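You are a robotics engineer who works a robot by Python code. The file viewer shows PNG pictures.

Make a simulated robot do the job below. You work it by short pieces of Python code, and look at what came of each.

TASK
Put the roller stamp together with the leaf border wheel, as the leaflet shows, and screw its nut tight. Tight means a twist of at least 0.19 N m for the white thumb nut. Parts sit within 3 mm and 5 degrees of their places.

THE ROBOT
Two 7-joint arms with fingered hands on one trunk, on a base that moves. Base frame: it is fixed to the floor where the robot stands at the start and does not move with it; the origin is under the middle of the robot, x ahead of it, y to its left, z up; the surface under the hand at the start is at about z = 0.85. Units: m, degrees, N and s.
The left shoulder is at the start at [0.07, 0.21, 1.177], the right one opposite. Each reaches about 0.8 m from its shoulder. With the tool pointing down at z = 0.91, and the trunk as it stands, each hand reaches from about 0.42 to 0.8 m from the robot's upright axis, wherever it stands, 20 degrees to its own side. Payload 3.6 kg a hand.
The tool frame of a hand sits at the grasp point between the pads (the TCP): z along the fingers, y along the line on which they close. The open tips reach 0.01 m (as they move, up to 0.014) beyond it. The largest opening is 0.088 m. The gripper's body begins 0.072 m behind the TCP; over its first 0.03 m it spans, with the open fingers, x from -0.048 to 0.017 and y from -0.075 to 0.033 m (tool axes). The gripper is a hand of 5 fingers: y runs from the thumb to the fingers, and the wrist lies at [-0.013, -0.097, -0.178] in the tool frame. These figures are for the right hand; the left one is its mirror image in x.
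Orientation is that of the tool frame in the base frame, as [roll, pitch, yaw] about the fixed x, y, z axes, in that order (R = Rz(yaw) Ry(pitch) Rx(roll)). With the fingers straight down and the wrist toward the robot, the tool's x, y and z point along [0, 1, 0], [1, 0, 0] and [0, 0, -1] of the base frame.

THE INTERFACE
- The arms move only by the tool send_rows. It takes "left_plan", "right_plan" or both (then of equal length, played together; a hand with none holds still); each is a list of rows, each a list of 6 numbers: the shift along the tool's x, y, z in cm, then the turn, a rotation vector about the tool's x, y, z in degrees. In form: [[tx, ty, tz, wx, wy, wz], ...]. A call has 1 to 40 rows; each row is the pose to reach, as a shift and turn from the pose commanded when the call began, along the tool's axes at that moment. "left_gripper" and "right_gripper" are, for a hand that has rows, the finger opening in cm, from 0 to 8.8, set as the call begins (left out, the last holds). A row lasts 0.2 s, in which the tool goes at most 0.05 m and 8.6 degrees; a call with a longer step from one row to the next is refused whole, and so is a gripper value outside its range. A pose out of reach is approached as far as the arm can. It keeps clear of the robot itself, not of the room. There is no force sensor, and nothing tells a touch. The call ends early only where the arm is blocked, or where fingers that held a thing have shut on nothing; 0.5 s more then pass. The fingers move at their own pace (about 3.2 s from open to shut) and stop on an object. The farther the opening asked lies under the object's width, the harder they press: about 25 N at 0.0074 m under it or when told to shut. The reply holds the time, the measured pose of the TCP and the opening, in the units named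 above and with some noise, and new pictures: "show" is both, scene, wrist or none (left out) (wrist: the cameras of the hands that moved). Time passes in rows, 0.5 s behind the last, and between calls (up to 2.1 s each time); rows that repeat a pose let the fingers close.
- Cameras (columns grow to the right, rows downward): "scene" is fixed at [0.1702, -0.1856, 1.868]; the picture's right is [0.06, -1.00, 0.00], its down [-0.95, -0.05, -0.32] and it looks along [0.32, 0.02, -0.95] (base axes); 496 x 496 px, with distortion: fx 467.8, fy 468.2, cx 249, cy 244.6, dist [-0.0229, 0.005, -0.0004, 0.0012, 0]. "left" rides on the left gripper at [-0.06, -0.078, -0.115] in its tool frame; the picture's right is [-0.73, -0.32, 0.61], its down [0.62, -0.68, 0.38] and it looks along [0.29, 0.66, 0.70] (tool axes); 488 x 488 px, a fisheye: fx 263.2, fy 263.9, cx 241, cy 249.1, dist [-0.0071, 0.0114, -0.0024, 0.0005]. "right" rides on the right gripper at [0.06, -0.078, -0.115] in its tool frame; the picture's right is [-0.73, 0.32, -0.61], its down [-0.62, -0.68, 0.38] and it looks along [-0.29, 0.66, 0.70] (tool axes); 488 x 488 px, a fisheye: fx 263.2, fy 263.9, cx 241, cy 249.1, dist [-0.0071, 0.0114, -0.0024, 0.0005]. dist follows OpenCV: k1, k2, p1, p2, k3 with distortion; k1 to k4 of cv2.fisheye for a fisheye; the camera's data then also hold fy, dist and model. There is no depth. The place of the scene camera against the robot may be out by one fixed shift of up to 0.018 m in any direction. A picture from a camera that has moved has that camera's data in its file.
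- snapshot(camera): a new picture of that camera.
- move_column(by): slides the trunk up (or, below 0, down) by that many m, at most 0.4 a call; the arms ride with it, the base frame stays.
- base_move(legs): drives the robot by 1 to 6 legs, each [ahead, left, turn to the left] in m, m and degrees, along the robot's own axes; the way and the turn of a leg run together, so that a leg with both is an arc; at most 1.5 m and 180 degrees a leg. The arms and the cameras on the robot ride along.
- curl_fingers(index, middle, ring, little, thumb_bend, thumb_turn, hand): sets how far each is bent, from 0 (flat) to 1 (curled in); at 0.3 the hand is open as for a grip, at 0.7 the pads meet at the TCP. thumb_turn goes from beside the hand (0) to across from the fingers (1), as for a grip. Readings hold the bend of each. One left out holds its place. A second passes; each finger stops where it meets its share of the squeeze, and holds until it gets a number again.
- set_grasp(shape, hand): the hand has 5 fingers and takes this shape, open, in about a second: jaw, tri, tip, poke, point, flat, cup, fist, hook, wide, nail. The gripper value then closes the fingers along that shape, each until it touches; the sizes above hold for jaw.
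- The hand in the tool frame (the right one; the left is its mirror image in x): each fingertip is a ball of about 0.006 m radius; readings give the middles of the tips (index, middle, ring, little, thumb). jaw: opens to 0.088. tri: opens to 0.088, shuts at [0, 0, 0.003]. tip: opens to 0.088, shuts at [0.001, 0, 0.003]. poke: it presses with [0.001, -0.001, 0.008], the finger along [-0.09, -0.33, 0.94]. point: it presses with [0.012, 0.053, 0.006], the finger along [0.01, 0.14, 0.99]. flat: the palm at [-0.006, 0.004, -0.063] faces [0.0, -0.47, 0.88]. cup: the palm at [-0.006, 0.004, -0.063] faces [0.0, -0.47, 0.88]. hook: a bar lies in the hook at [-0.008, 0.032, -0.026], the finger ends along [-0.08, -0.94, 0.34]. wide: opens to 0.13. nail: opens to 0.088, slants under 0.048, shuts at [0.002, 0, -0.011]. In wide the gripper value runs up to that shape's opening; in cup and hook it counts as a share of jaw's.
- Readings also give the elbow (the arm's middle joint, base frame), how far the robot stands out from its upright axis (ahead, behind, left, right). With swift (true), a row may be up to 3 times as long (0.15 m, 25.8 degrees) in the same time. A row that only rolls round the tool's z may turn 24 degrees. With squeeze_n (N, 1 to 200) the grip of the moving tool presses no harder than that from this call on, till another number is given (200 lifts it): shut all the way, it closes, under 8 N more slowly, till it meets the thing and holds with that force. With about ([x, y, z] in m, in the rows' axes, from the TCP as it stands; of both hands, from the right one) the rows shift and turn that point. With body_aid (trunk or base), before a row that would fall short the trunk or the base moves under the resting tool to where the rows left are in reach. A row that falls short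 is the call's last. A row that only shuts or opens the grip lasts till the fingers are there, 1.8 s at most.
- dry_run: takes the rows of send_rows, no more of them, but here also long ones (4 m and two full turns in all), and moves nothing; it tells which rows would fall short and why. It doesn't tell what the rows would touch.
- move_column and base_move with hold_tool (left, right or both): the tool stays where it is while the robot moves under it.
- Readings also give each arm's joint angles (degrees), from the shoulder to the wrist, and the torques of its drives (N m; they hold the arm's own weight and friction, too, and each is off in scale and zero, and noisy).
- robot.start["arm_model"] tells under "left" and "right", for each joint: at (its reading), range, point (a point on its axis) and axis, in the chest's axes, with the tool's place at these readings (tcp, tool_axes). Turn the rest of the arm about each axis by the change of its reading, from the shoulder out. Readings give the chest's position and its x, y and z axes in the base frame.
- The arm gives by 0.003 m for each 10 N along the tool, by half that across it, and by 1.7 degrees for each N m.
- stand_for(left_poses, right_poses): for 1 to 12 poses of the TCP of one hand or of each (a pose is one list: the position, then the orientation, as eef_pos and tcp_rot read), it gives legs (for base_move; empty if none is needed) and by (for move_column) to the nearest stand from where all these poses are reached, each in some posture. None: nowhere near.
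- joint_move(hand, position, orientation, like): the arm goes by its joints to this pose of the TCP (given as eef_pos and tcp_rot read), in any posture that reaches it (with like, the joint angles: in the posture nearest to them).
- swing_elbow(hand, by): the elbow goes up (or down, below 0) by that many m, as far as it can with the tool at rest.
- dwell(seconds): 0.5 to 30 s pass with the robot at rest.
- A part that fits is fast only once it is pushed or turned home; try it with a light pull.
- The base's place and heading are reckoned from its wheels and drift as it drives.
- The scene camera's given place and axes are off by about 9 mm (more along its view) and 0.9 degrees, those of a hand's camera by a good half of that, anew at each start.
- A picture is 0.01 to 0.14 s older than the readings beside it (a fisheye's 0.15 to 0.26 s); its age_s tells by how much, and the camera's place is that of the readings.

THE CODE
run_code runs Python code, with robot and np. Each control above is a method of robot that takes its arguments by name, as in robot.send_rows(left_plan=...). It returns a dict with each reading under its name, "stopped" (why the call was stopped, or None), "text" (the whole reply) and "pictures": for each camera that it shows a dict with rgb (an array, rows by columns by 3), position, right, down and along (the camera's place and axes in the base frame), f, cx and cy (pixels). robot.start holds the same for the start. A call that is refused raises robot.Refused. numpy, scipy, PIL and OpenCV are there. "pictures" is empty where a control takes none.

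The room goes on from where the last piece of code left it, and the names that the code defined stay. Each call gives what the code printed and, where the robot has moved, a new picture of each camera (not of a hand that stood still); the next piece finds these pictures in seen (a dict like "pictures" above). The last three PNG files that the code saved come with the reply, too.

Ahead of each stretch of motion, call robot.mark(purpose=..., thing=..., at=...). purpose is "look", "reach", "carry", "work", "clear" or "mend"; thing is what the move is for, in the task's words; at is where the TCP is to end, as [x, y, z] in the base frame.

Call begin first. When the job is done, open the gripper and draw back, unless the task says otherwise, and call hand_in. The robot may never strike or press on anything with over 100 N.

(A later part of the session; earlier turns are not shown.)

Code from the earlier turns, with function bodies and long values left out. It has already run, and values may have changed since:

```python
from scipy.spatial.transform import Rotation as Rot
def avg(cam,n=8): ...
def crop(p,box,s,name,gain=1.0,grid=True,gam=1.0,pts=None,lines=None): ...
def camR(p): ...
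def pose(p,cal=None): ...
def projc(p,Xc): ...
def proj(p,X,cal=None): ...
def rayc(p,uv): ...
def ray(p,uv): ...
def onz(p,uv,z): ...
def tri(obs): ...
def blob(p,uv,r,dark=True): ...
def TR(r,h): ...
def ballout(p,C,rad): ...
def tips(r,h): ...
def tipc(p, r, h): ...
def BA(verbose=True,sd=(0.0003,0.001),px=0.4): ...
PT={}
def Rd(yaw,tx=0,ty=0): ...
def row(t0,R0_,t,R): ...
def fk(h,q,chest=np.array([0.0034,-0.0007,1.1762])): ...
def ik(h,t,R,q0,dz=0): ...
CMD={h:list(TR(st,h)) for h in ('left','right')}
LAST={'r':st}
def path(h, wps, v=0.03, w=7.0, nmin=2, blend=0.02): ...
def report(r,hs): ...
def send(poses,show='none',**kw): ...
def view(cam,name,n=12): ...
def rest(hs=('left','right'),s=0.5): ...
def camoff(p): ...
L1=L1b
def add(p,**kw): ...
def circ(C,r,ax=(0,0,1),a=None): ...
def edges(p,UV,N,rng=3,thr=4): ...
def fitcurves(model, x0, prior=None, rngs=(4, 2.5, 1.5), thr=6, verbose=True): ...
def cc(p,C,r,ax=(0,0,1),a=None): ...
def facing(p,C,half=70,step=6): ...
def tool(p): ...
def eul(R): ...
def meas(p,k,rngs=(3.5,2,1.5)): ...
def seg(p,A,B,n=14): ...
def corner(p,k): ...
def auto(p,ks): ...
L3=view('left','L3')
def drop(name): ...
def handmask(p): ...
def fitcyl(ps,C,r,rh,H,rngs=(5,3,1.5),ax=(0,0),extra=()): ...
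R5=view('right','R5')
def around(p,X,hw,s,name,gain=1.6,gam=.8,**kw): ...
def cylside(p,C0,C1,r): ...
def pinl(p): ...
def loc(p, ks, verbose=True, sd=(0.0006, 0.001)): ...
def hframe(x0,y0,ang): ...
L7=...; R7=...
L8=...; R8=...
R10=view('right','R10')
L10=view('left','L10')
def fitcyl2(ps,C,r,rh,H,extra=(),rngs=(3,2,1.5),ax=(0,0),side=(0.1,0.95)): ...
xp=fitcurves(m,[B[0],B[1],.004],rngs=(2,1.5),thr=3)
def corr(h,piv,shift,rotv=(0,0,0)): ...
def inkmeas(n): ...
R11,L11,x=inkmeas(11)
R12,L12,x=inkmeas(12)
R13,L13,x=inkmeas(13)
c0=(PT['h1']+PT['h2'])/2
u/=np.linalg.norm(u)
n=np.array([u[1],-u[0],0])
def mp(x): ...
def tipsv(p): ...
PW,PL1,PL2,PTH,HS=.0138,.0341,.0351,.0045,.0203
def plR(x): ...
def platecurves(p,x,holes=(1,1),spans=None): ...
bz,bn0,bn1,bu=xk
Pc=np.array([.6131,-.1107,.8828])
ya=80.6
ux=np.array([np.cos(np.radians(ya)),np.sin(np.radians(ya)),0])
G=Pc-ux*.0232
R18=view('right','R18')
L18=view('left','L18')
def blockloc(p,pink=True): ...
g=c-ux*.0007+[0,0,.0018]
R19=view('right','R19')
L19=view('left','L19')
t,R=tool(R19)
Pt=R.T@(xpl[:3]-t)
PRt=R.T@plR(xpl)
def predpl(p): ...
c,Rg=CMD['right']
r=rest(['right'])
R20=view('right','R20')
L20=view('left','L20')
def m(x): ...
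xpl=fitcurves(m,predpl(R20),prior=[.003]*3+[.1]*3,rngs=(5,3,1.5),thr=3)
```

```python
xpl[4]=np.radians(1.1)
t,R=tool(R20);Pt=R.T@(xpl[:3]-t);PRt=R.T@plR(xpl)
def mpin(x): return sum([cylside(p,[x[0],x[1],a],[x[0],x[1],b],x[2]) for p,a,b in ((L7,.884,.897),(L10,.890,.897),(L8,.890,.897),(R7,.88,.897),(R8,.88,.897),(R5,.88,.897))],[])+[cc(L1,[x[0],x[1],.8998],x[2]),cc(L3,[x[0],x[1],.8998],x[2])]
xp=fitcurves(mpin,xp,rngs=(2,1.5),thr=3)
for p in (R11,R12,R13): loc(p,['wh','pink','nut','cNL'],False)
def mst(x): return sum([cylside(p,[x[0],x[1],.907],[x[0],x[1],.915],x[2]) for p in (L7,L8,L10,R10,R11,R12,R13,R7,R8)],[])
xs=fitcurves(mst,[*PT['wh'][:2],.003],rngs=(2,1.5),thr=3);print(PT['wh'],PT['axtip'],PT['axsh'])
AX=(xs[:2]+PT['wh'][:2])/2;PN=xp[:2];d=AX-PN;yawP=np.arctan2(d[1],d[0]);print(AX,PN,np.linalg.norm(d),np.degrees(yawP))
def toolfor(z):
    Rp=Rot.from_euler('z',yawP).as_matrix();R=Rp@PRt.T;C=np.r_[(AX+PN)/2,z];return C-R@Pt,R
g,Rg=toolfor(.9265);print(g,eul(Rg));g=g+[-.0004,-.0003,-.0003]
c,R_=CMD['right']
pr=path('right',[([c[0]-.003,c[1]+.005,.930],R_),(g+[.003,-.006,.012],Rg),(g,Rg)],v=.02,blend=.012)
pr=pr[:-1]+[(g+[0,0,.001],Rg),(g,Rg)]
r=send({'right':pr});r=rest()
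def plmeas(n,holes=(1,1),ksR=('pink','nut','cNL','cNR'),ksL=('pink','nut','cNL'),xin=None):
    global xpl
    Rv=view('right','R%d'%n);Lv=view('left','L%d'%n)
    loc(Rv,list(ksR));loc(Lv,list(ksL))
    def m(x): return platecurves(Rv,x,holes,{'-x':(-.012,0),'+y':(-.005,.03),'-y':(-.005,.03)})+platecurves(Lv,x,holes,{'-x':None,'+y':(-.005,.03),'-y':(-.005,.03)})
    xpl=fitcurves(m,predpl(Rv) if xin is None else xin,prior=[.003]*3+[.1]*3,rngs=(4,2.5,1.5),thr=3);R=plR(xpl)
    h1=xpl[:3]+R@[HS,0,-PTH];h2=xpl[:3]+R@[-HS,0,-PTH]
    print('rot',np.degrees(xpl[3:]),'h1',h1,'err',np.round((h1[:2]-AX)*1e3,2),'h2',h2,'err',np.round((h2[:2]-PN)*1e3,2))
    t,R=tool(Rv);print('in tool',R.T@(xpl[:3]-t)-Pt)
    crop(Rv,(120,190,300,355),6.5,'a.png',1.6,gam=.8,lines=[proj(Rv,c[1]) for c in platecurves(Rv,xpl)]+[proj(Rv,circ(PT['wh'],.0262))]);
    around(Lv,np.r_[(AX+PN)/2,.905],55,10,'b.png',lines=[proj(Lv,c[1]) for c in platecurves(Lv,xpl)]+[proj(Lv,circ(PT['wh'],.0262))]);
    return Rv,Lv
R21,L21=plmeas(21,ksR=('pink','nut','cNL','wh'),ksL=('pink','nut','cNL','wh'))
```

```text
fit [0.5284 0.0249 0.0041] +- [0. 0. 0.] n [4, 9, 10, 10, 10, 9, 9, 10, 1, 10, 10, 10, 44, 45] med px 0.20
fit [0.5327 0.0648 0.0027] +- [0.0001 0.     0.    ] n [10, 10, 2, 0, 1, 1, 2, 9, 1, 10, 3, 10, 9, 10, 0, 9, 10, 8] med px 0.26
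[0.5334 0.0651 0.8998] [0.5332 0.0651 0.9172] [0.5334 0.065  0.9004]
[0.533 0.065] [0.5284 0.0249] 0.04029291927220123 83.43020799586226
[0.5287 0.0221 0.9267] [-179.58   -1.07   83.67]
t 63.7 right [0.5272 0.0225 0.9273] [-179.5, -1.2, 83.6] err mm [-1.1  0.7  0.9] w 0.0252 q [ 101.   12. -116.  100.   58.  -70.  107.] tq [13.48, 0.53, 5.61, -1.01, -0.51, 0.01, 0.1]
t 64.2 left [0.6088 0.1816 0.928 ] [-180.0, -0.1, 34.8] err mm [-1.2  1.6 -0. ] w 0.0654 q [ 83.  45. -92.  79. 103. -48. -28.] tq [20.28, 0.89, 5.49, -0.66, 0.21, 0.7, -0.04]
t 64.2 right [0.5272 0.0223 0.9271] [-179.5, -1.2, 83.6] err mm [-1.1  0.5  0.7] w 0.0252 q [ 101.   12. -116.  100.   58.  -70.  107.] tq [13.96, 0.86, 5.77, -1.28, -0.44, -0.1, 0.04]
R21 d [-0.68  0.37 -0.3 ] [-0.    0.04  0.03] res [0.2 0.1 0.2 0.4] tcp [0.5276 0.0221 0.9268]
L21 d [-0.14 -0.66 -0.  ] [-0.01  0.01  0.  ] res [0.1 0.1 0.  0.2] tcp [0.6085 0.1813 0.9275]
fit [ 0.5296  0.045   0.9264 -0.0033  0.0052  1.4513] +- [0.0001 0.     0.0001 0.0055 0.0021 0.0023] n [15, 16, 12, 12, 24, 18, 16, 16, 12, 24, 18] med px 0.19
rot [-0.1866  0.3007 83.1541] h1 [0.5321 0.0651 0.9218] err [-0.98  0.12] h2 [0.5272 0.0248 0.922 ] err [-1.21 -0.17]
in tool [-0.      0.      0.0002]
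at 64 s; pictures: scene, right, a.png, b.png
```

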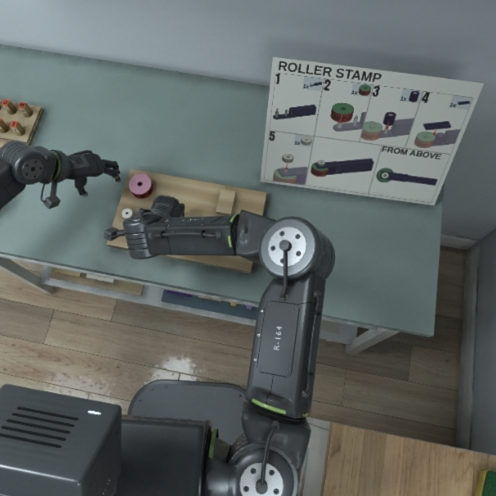

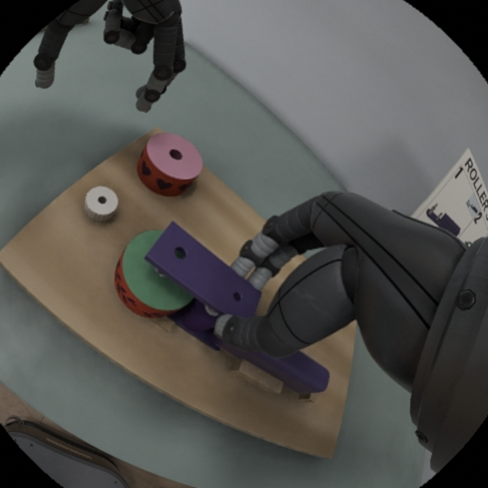

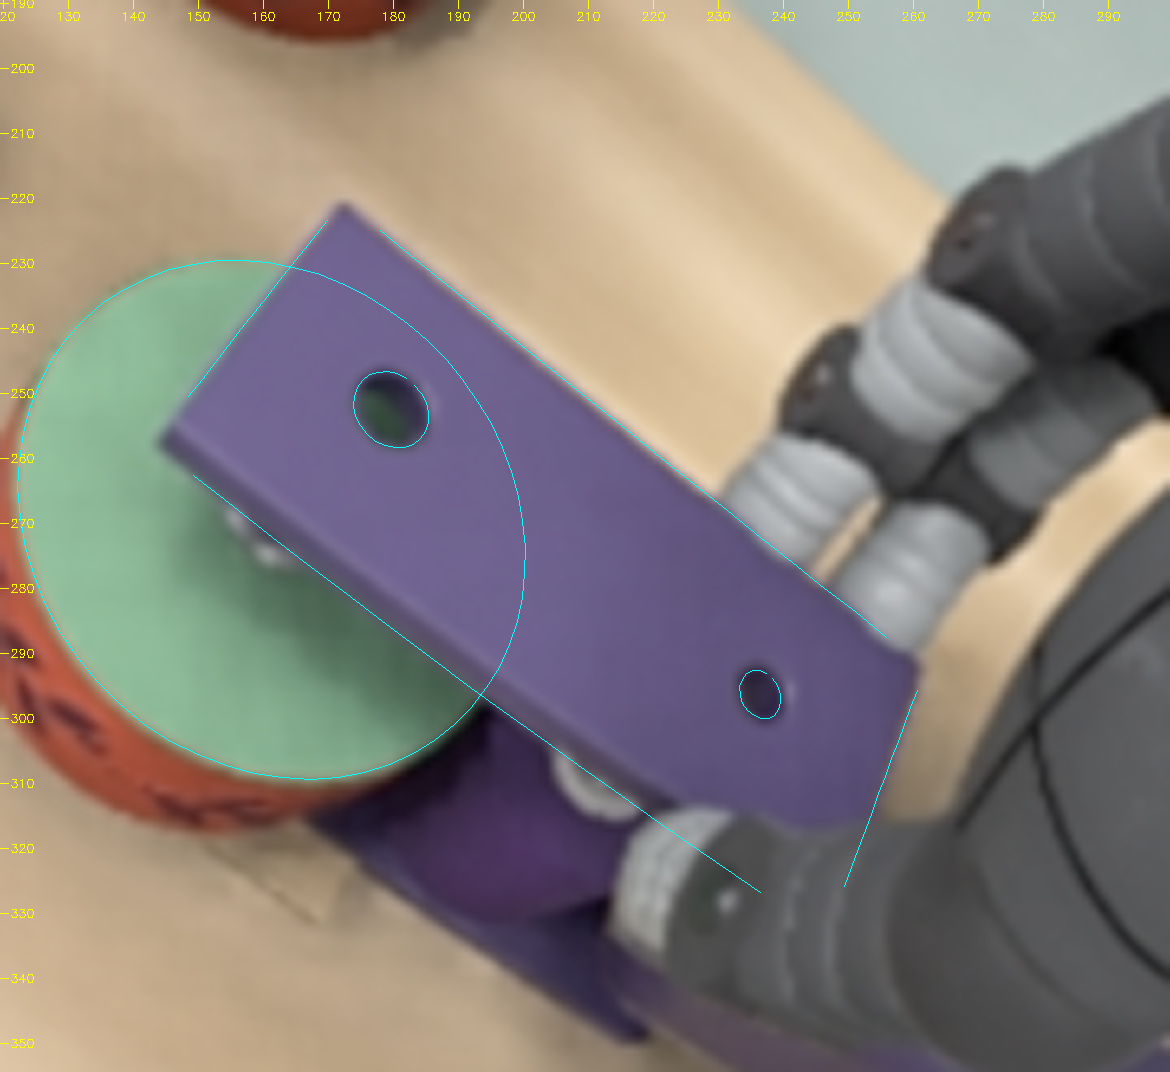

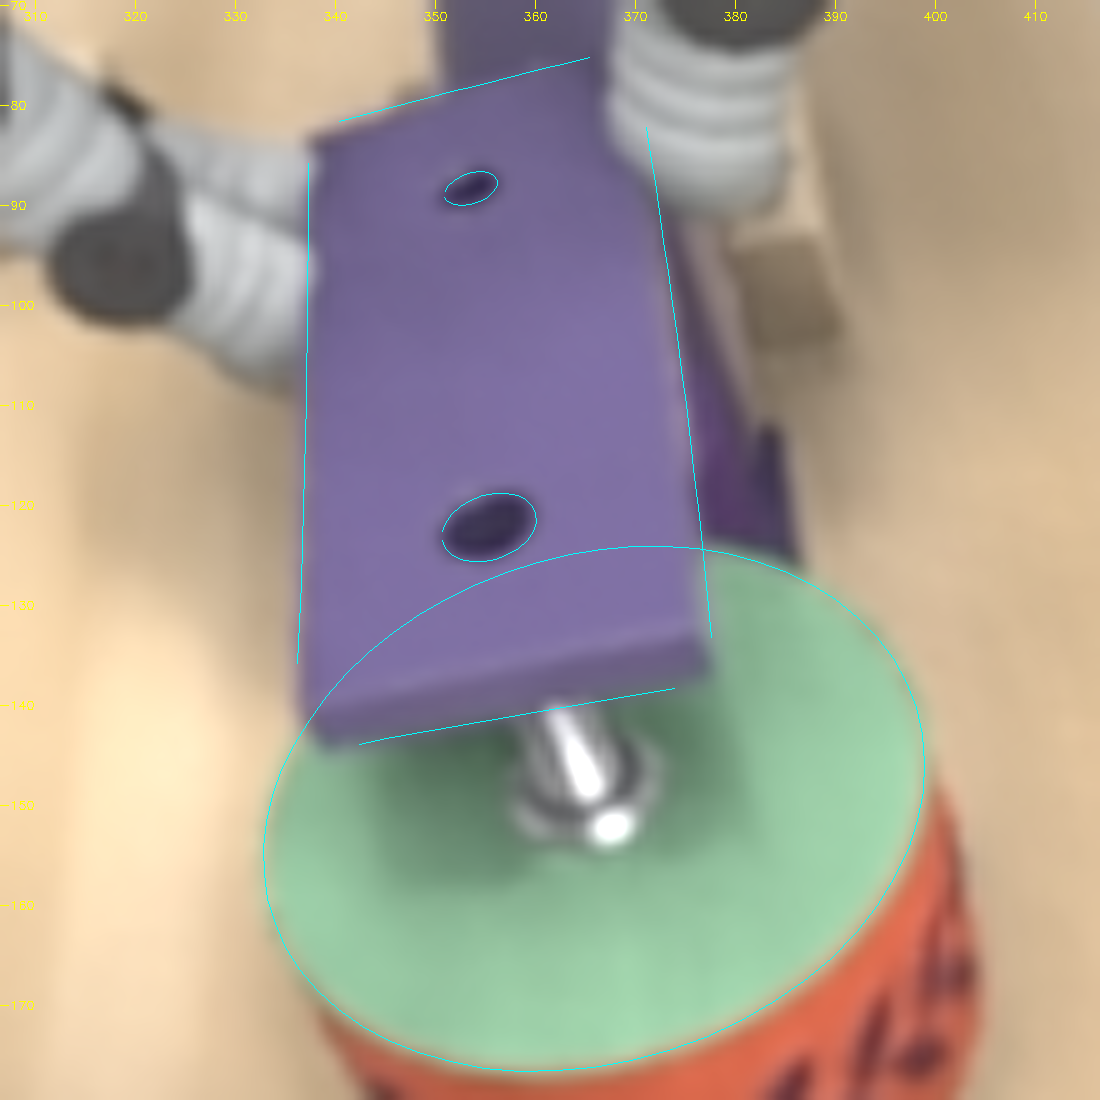

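```python
AX=np.array([.5333,.0650]);PN=np.array([.5284,.0249])
c,Rg=CMD['right'];g=c+[.0012,0,-.0036]
r=send({'right':path('right',[(g,Rg)],v=.002)});r=rest(['right'])
R22,L22=plmeas(22,ksR=('pink','nut','cNL','wh'),ksL=('pink','nut','cNL','wh'))
```

```text
t 65.0 right [0.5296 0.0208 0.9237] [-179.5, -1.2, 83.6] err mm [ 0.1 -1.   0.9] w 0.0252 q [ 101.   12. -116.  100.   58.  -70.  107.] tq [13.58, -0.29, 5.67, -1.51, -0.49, -0.01, 0.04]
t 65.5 right [0.5295 0.0209 0.9236] [-179.5, -1.2, 83.6] err mm [-0.  -0.9  0.8] w 0.0252 q [ 101.   12. -116.  100.   58.  -70.  107.] tq [14.18, 0.4, 5.77, -1.3, -0.44, -0.08, 0.06]
R22 d [-0.42  0.01  0.24] [-0.02  0.01  0.05] res [0.  0.1 0.4 0.3] tcp [0.5295 0.0218 0.9224]
L22 d [-0.13 -0.62 -0.13] [-0.01  0.   -0.  ] res [0.1 0.1 0.  0.2] tcp [0.6085 0.1814 0.9275]
fit [0.5315 0.0447 0.9223 0.0028 0.0039 1.4509] +- [0.0001 0.     0.0001 0.0062 0.0021 0.0025] n [15, 16, 12, 12, 24, 18, 16, 15, 12, 24, 18] med px 0.24
rot [ 0.1625  0.2243 83.1282] h1 [0.5339 0.0649 0.9177] err [ 0.62 -0.15] h2 [0.5291 0.0245 0.9178] err [ 0.66 -0.36]
in tool [-0.     -0.      0.0001]
at 66 s; pictures: scene, right, a.png, b.png
```

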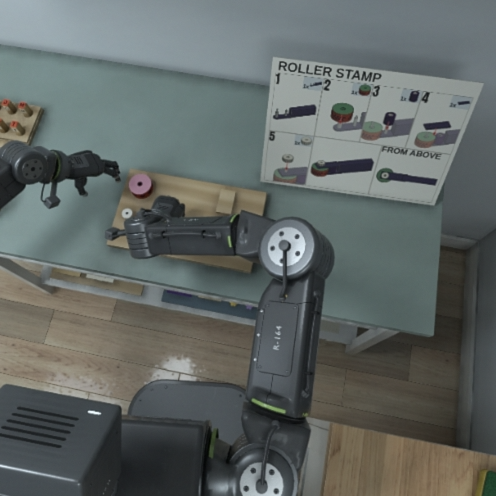

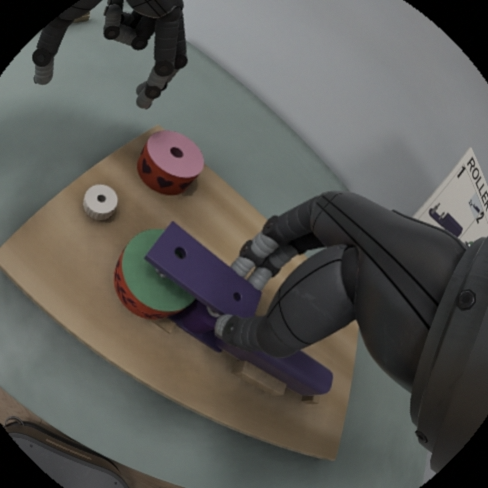

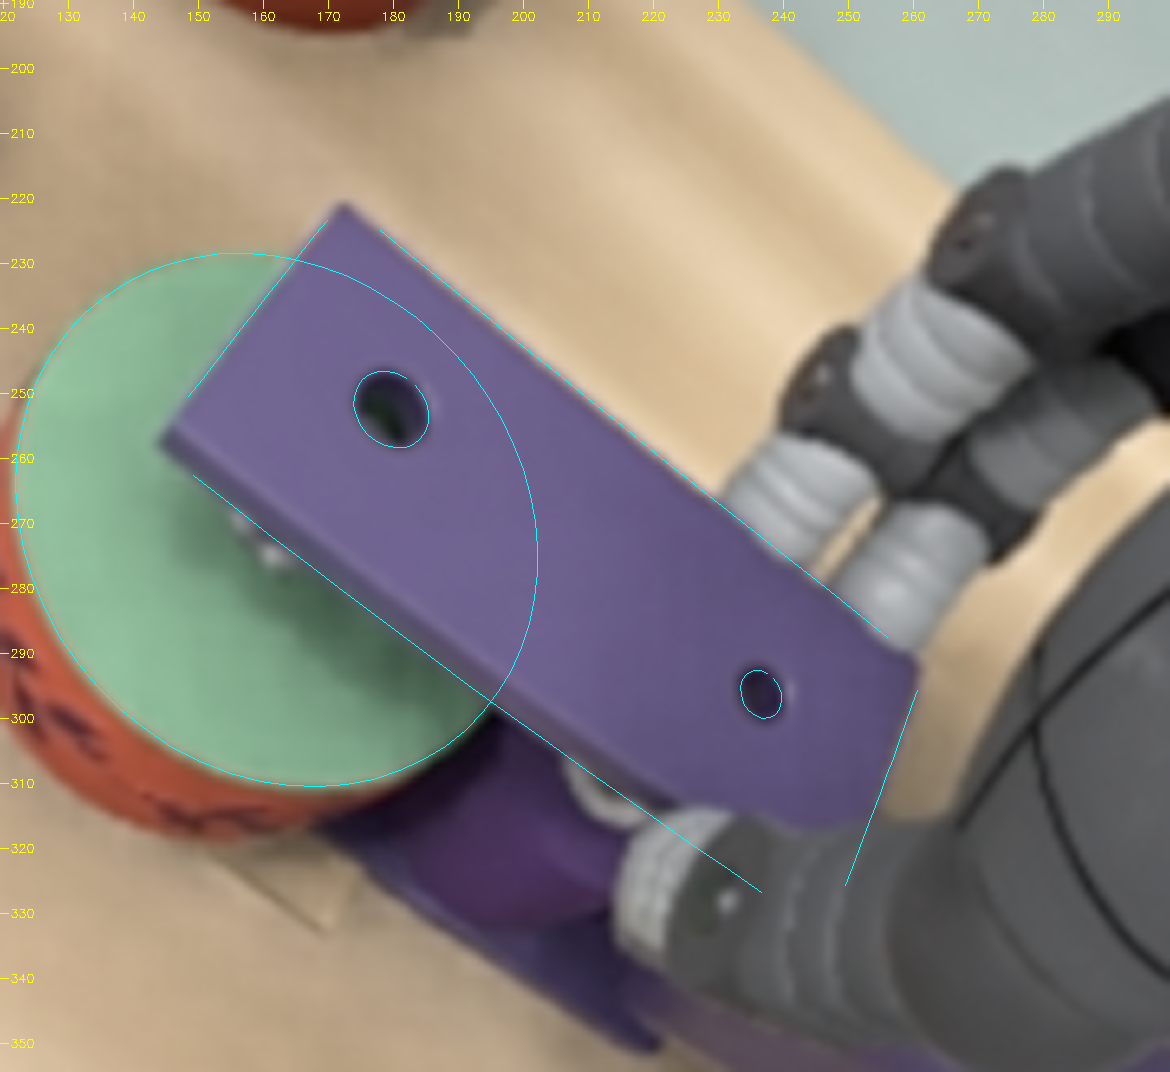

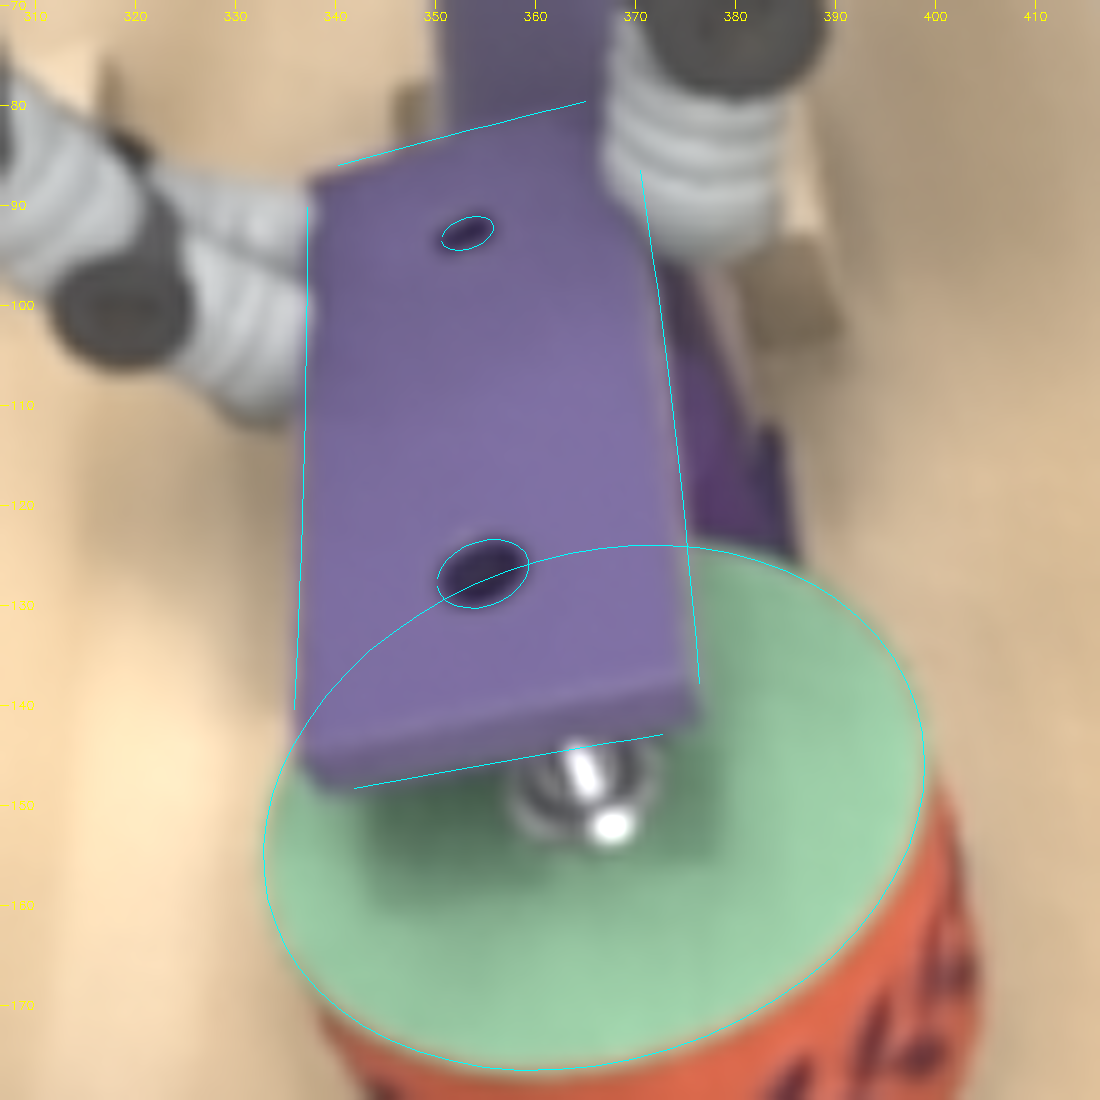

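```python
c,Rg=CMD['right'];g=c+[-.0005,.0002,0]
r=send({'right':[(g+[0,0,z],Rg) for z in (-.0003,-.0012,-.0025,-.0035)]});r=rest(['right'])
R23,L23=plmeas(23,ksR=('pink','nut','cNL','wh'),ksL=('pink','nut','cNL','wh'))
```

```text
t 66.7 right [0.5281 0.0216 0.9205] [-179.5, -1.2, 83.6] err mm [-0.9 -0.4  1.2] w 0.0252 q [ 100.   12. -116.  100.   57.  -70.  107.] tq [13.5, 0.67, 5.71, -0.99, -0.52, -0.12, 0.11]
t 67.2 right [0.5281 0.0216 0.9205] [-179.5, -1.2, 83.6] err mm [-0.9 -0.4  1.2] w 0.0252 q [ 100.   12. -116.  100.   57.  -70.  107.] tq [14.08, 0.36, 5.8, -1.17, -0.42, -0.07, 0.08]
R23 d [-0.68 -0.02 -1.35] [-0.01  0.05  0.02] res [0.3 0.1 0.2 0.4] tcp [0.5283 0.0228 0.92  ]
L23 d [-0.14 -0.62 -0.07] [-0.01  0.01 -0.  ] res [0.1 0.1 0.  0.2] tcp [0.6085 0.1814 0.9276]
fit [ 0.5305  0.0455  0.9195 -0.0106  0.0081  1.4549] +- [0.0001 0.0001 0.0001 0.0066 0.0024 0.0025] n [16, 16, 12, 12, 24, 18, 13, 16, 11, 24, 18] med px 0.23
rot [-0.6086  0.466  83.3569] h1 [0.5328 0.0657 0.9148] err [-0.45  0.66] h2 [0.5282 0.0253 0.9152] err [-0.25  0.43]
in tool [-0.0001  0.0002  0.0003]
at 67 s; pictures: scene, a.png, b.png
```

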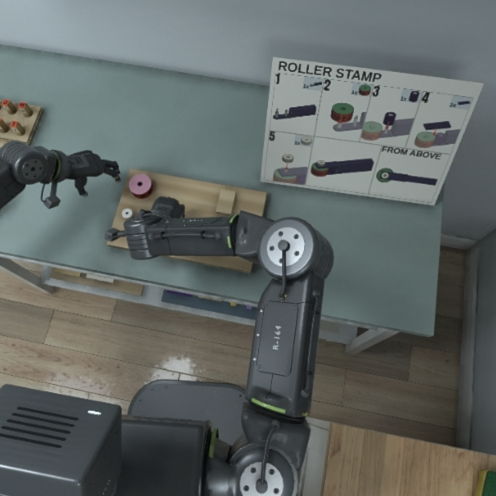

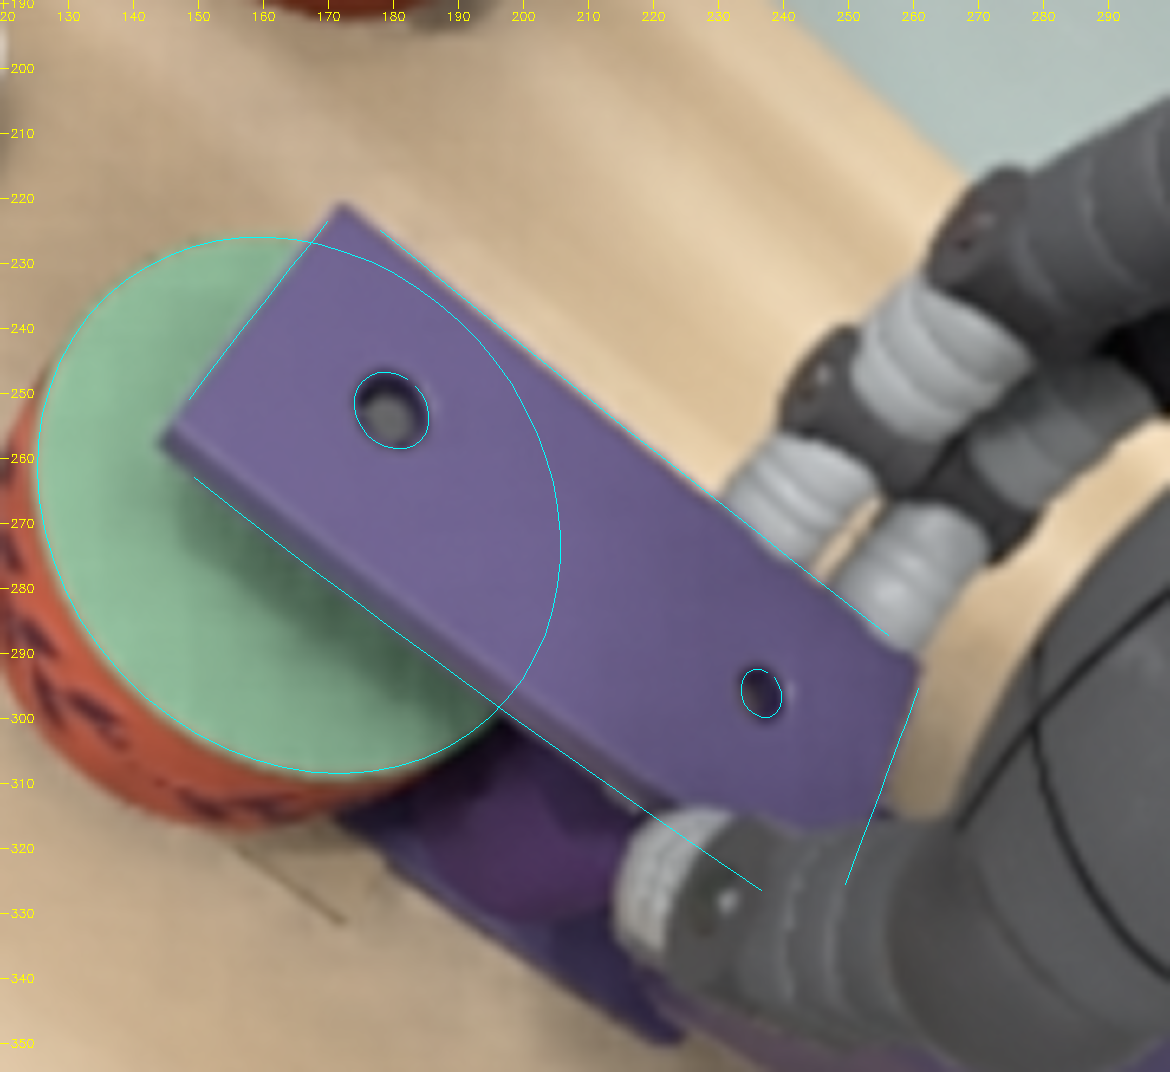

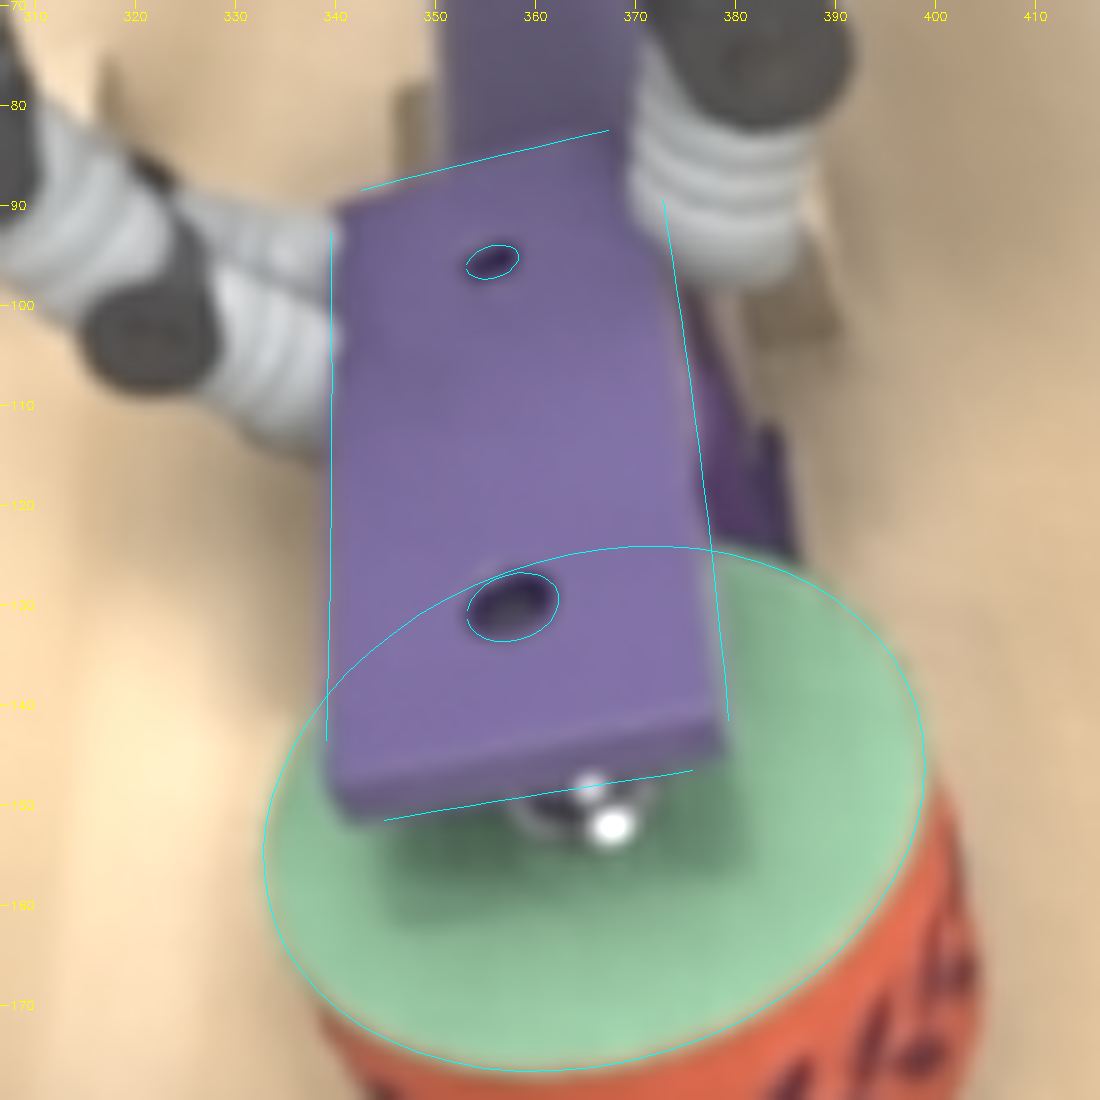

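```python
c,Rg=CMD['right'];g=c+[.0002,-.0002,0]
r=send({'right':path('right',[(g+[0,0,-.009],Rg)],v=.0025)});r=rest(['right'])
R24,L24=plmeas(24,holes=(0,1),ksR=('pink','nut','cNL','wh'),ksL=('pink','nut','cNL','wh'))
```

```text
t 68.5 right [0.5297 0.0214 0.9105] [-179.5, -1.2, 83.6] err mm [ 0.5 -0.4  0.2] w 0.0256 q [  99.   11. -116.   99.   56.  -69.  107.] tq [13.44, -0.22, 5.8, -1.43, -0.46, -0.07, 0.07]
t 69.0 right [0.5296 0.0215 0.9104] [-179.5, -1.2, 83.6] err mm [ 0.4 -0.3  0.1] w 0.0262 q [  99.   11. -116.   99.   56.  -69.  107.] tq [13.84, 0.06, 5.63, -1.06, -0.44, -0.09, 0.08]
R24 d [-0.15  0.49  0.33] [-0.    0.01  0.03] res [0.1 0.1 0.3 0.3] tcp [0.5291 0.0219 0.9106]
L24 d [-0.13 -0.52 -0.1 ] [-0.01  0.    0.  ] res [0.1 0.1 0.  0.2] tcp [0.6085 0.1814 0.9275]
fit [ 0.5315  0.0445  0.9102 -0.0025  0.0173  1.4467] +- [0.0001 0.0001 0.0001 0.0071 0.0047 0.0031] n [16, 15, 12, 12, 18, 16, 16, 2, 18] med px 0.20
rot [-0.1452  0.9934 82.8906] h1 [0.534  0.0645 0.9054] err [ 0.73 -0.45] h2 [0.529  0.0243 0.9061] err [ 0.61 -0.64]
in tool [-0.0003  0.0004  0.0002]
at 69 s; pictures: scene, right, a.png, b.png
```

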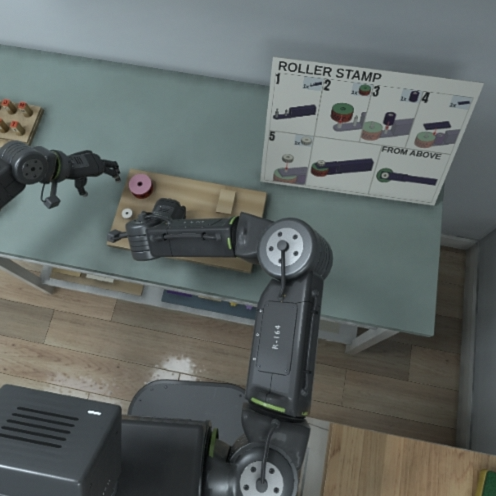

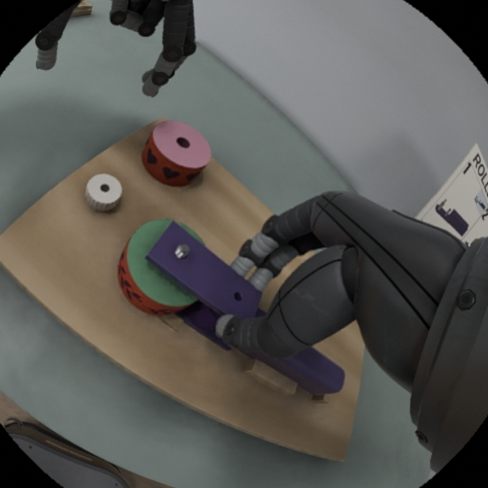

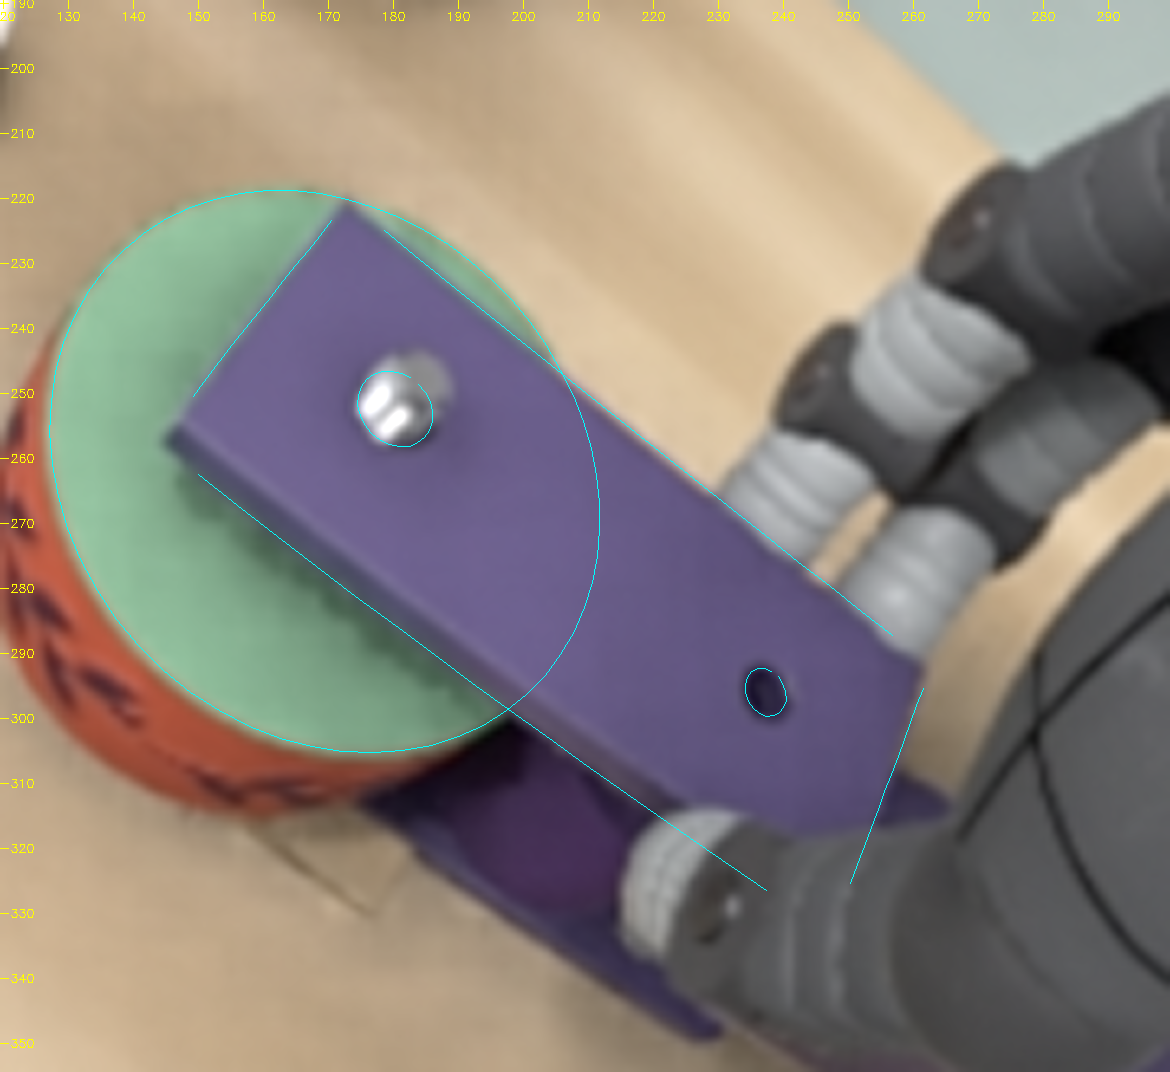

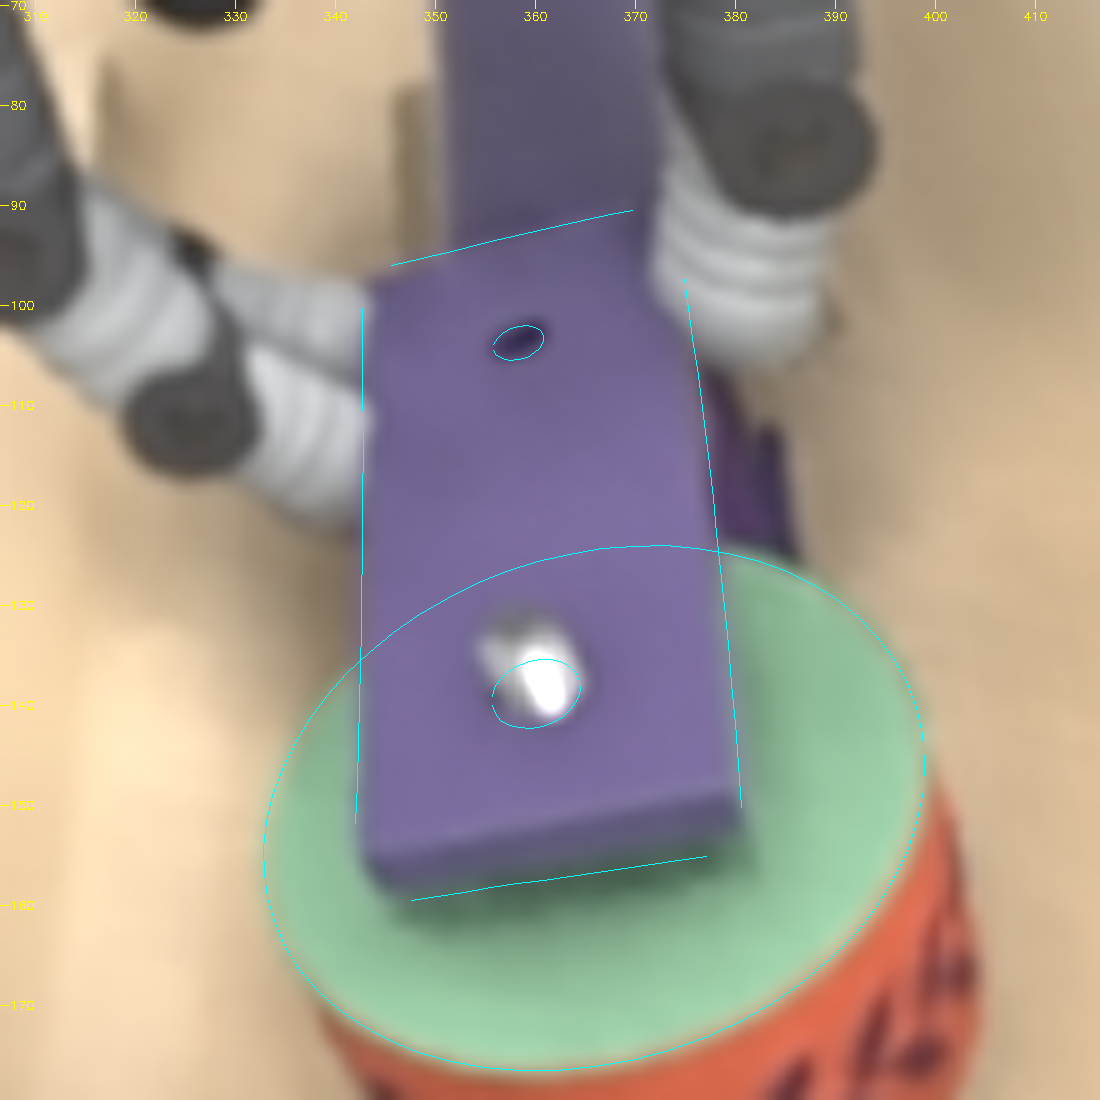

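```python
print(LAST['r']['right_fingertips'])
c,Rg=CMD['right'];g=c+[-.0004,.0005,0]
r=send({'right':[(g+[0,0,z],Rg) for z in (-.0002,-.001,-.0022,-.0035)]});r=rest(['right']);print(r['right_fingertips'])
R25,L25=plmeas(25,holes=(0,1),ksR=('pink','nut','cNL','wh'),ksL=('pink','nut','cNL','wh'))
```

```text
[[0.0076, 0.0184, 0.0022], [-0.008, 0.0178, 0.0032], [-0.0209, -0.0035, -0.0548], [-0.0305, -0.0036, -0.0584], [0.0, -0.0182, 0.0016]]
t 70.1 right [0.5283 0.0216 0.9073] [-179.5, -1.2, 83.6] err mm [-0.5 -0.7  0.5] w 0.0263 q [  99.   11. -117.   99.   56.  -69.  108.] tq [13.6, -0.09, 5.68, -1.48, -0.56, -0.02, 0.06]
t 70.6 right [0.5283 0.0215 0.9071] [-179.5, -1.2, 83.6] err mm [-0.5 -0.8  0.3] w 0.0263 q [  99.   11. -117.   99.   56.  -69.  108.] tq [14.12, 0.52, 5.79, -1.23, -0.48, -0.1, 0.07]
[[0.0076, 0.0184, 0.0022], [-0.008, 0.0178, 0.0032], [-0.0209, -0.0035, -0.0548], [-0.0305, -0.0036, -0.0584], [-0.0003, -0.0181, 0.0022]]
R25 d [-0.26  0.48 -0.54] [ 0.01  0.01 -0.  ] res [0.2 0.1 0.1 0.2] tcp [0.5287 0.0221 0.9073]
L25 d [-0.24 -0.58 -0.02] [-0.01  0.   -0.01] res [0.  0.1 0.1 0.1] tcp [0.6084 0.1814 0.9276]
fit [ 0.5308  0.0448  0.9072 -0.0011  0.0156  1.4537] +- [0.0001 0.0001 0.0001 0.0076 0.0037 0.0028] n [15, 15, 12, 12, 15, 16, 15, 5, 11] med px 0.14
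rot [-0.0609  0.8927 83.2937] h1 [0.5332 0.0649 0.9024] err [-0.15 -0.1 ] h2 [0.5284 0.0246 0.9031] err [ 0.01 -0.32]
in tool [-0.0002  0.0001 -0.0001]
at 71 s; pictures: scene, right, a.png, b.png
```

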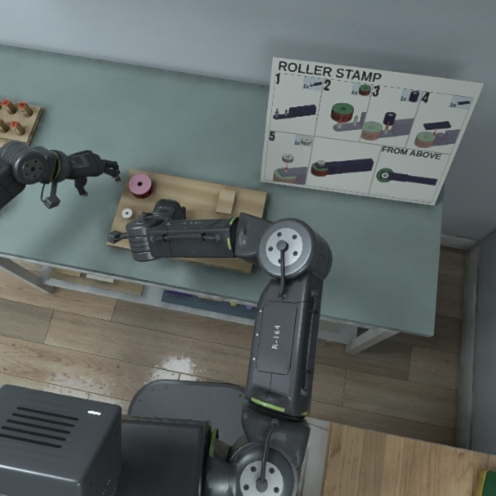

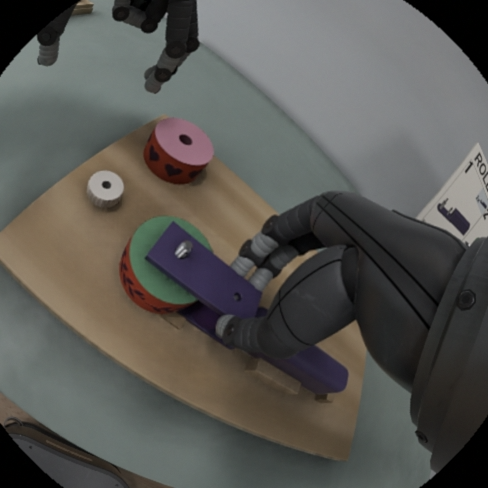

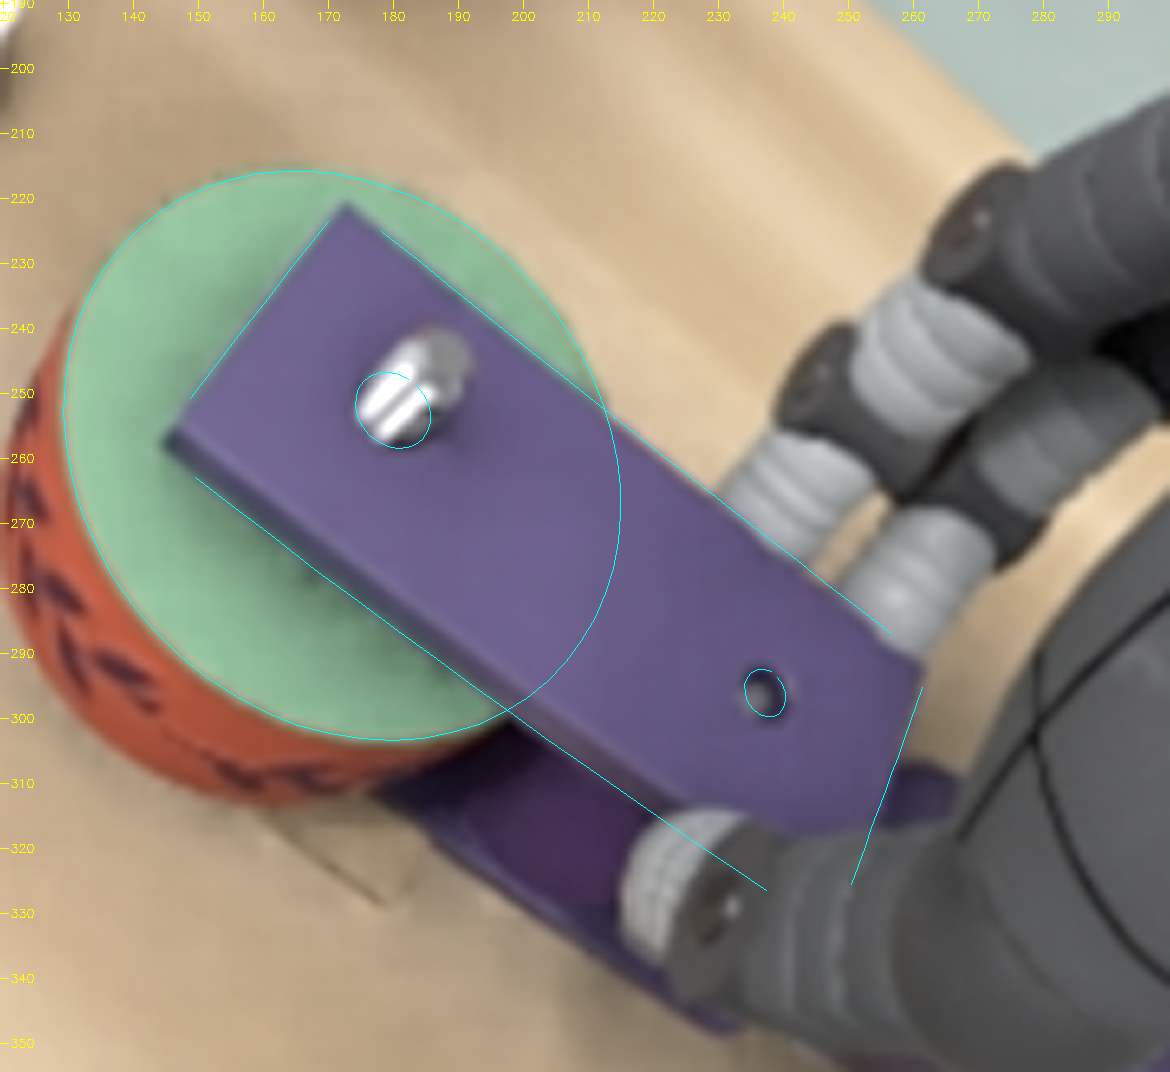

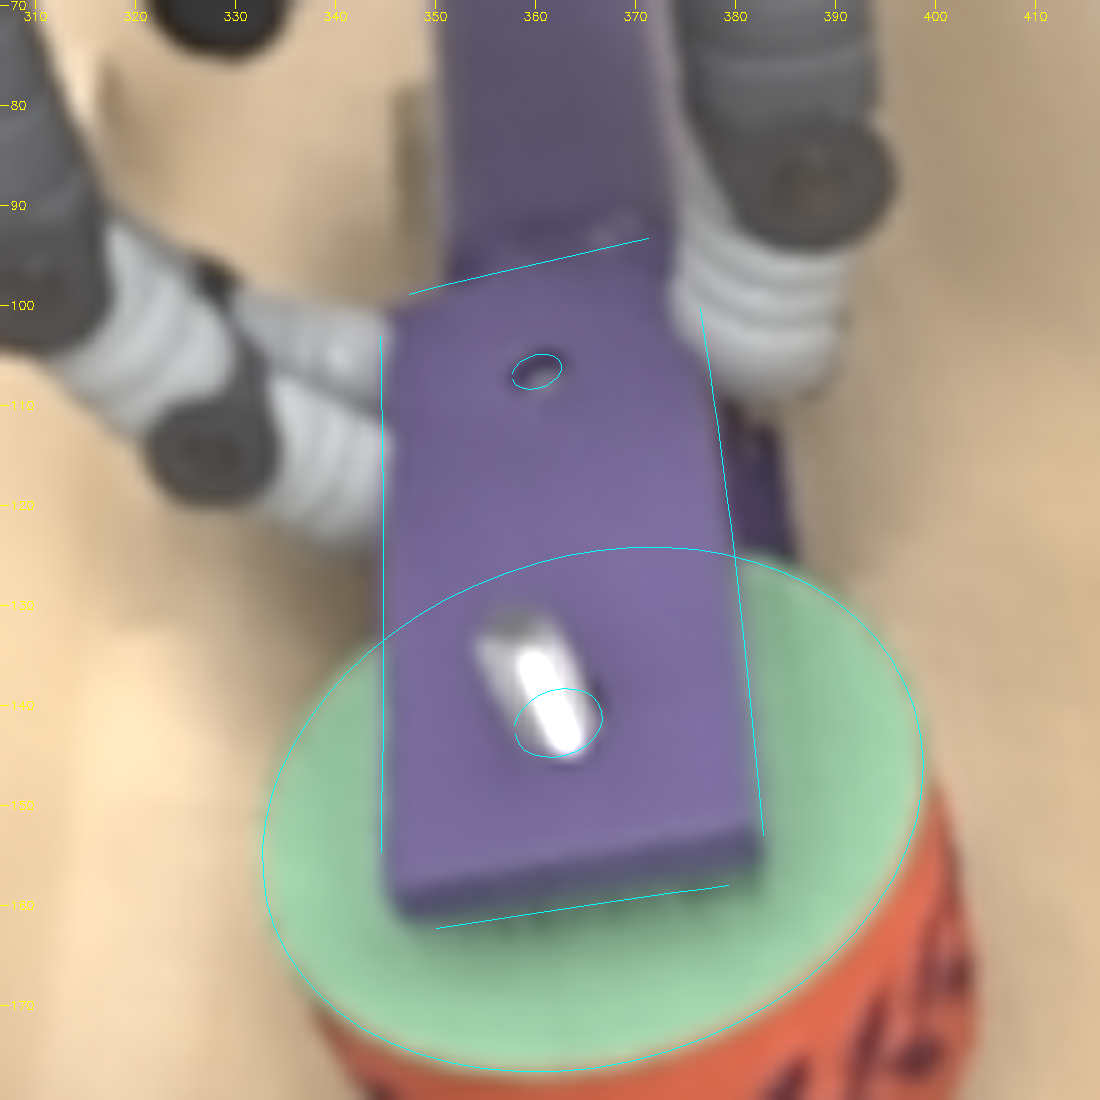

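```python
c,Rg=CMD['right'];g=c+[0,.0001,0]
r=send({'right':[(g+[0,0,z],Rg) for z in (-.001,-.0022,-.0032)]});r=rest(['right']);print(r['right_fingertips'])
R26,L26=plmeas(26,holes=(0,0),ksR=('pink','nut','cNL','wh'),ksL=('pink','nut','cNL','wh'))
for p in (R21,R22,R24,R25,R26): pass
xn,cs=fitcyl2([R26,R13,L26,L8,L1],PT['nut'],.012,.0028,.012,rngs=(2,1.5))
around(L26,PT['nut'],28,16,'c.png',gain=1.0,gam=1.2);
```

```text
t 71.4 right [0.5282 0.0222 0.9052] [-179.5, -1.2, 83.6] err mm [-0.6 -0.2  1.6] w 0.0265 q [  99.   11. -117.   99.   55.  -69.  108.] tq [12.23, -0.25, 4.63, -0.89, -0.19, -0.01, -0.01]
t 71.9 right [0.5283 0.0222 0.905 ] [-179.5, -1.2, 83.7] err mm [-0.5 -0.2  1.4] w 0.0266 q [  99.   11. -117.   99.   55.  -69.  108.] tq [12.48, 0.15, 4.61, -0.73, -0.13, -0.04, 0.02]
[[0.0076, 0.0184, 0.0022], [-0.008, 0.0178, 0.0032], [-0.0209, -0.0035, -0.0548], [-0.0305, -0.0036, -0.0584], [-0.0003, -0.019, 0.0016]]
R26 d [-0.8   0.32 -0.19] [ 0. -0. -0.] res [0.2 0.2 0.2 0.3] tcp [0.5285 0.022  0.9049]
L26 d [-0.29 -0.54  0.06] [-0.01 -0.   -0.03] res [0.1 0.  0.2 0.3] tcp [0.6081 0.1814 0.9277]
fit [ 0.5305  0.0447  0.9063  0.012  -0.008   1.4519] +- [0.0001 0.0001 0.0001 0.0063 0.0031 0.0034] n [16, 16, 12, 12, 16, 16, 9] med px 0.11
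rot [ 0.6887 -0.456  83.1896] h1 [0.5329 0.0648 0.902 ] err [-0.41 -0.15] h2 [0.5281 0.0245 0.9017] err [-0.32 -0.36]
in tool [-0.0002  0.     -0.0016]
fit [ 0.5613  0.126   0.8821 -0.0037  0.0151  0.0119  0.0127  0.    ] +- [0.     0.     0.0001 0.0092 0.0071 0.     0.0002 0.0001] n [27, 24, 17, 10, 6, 27, 24, 16, 10, 8, 27, 24, 5, 10, 8, 27, 24, 7, 10, 7, 15, 24, 6, 1, 6] med px 0.19
at 72 s; pictures: scene, a.png, b.png, c.png
```

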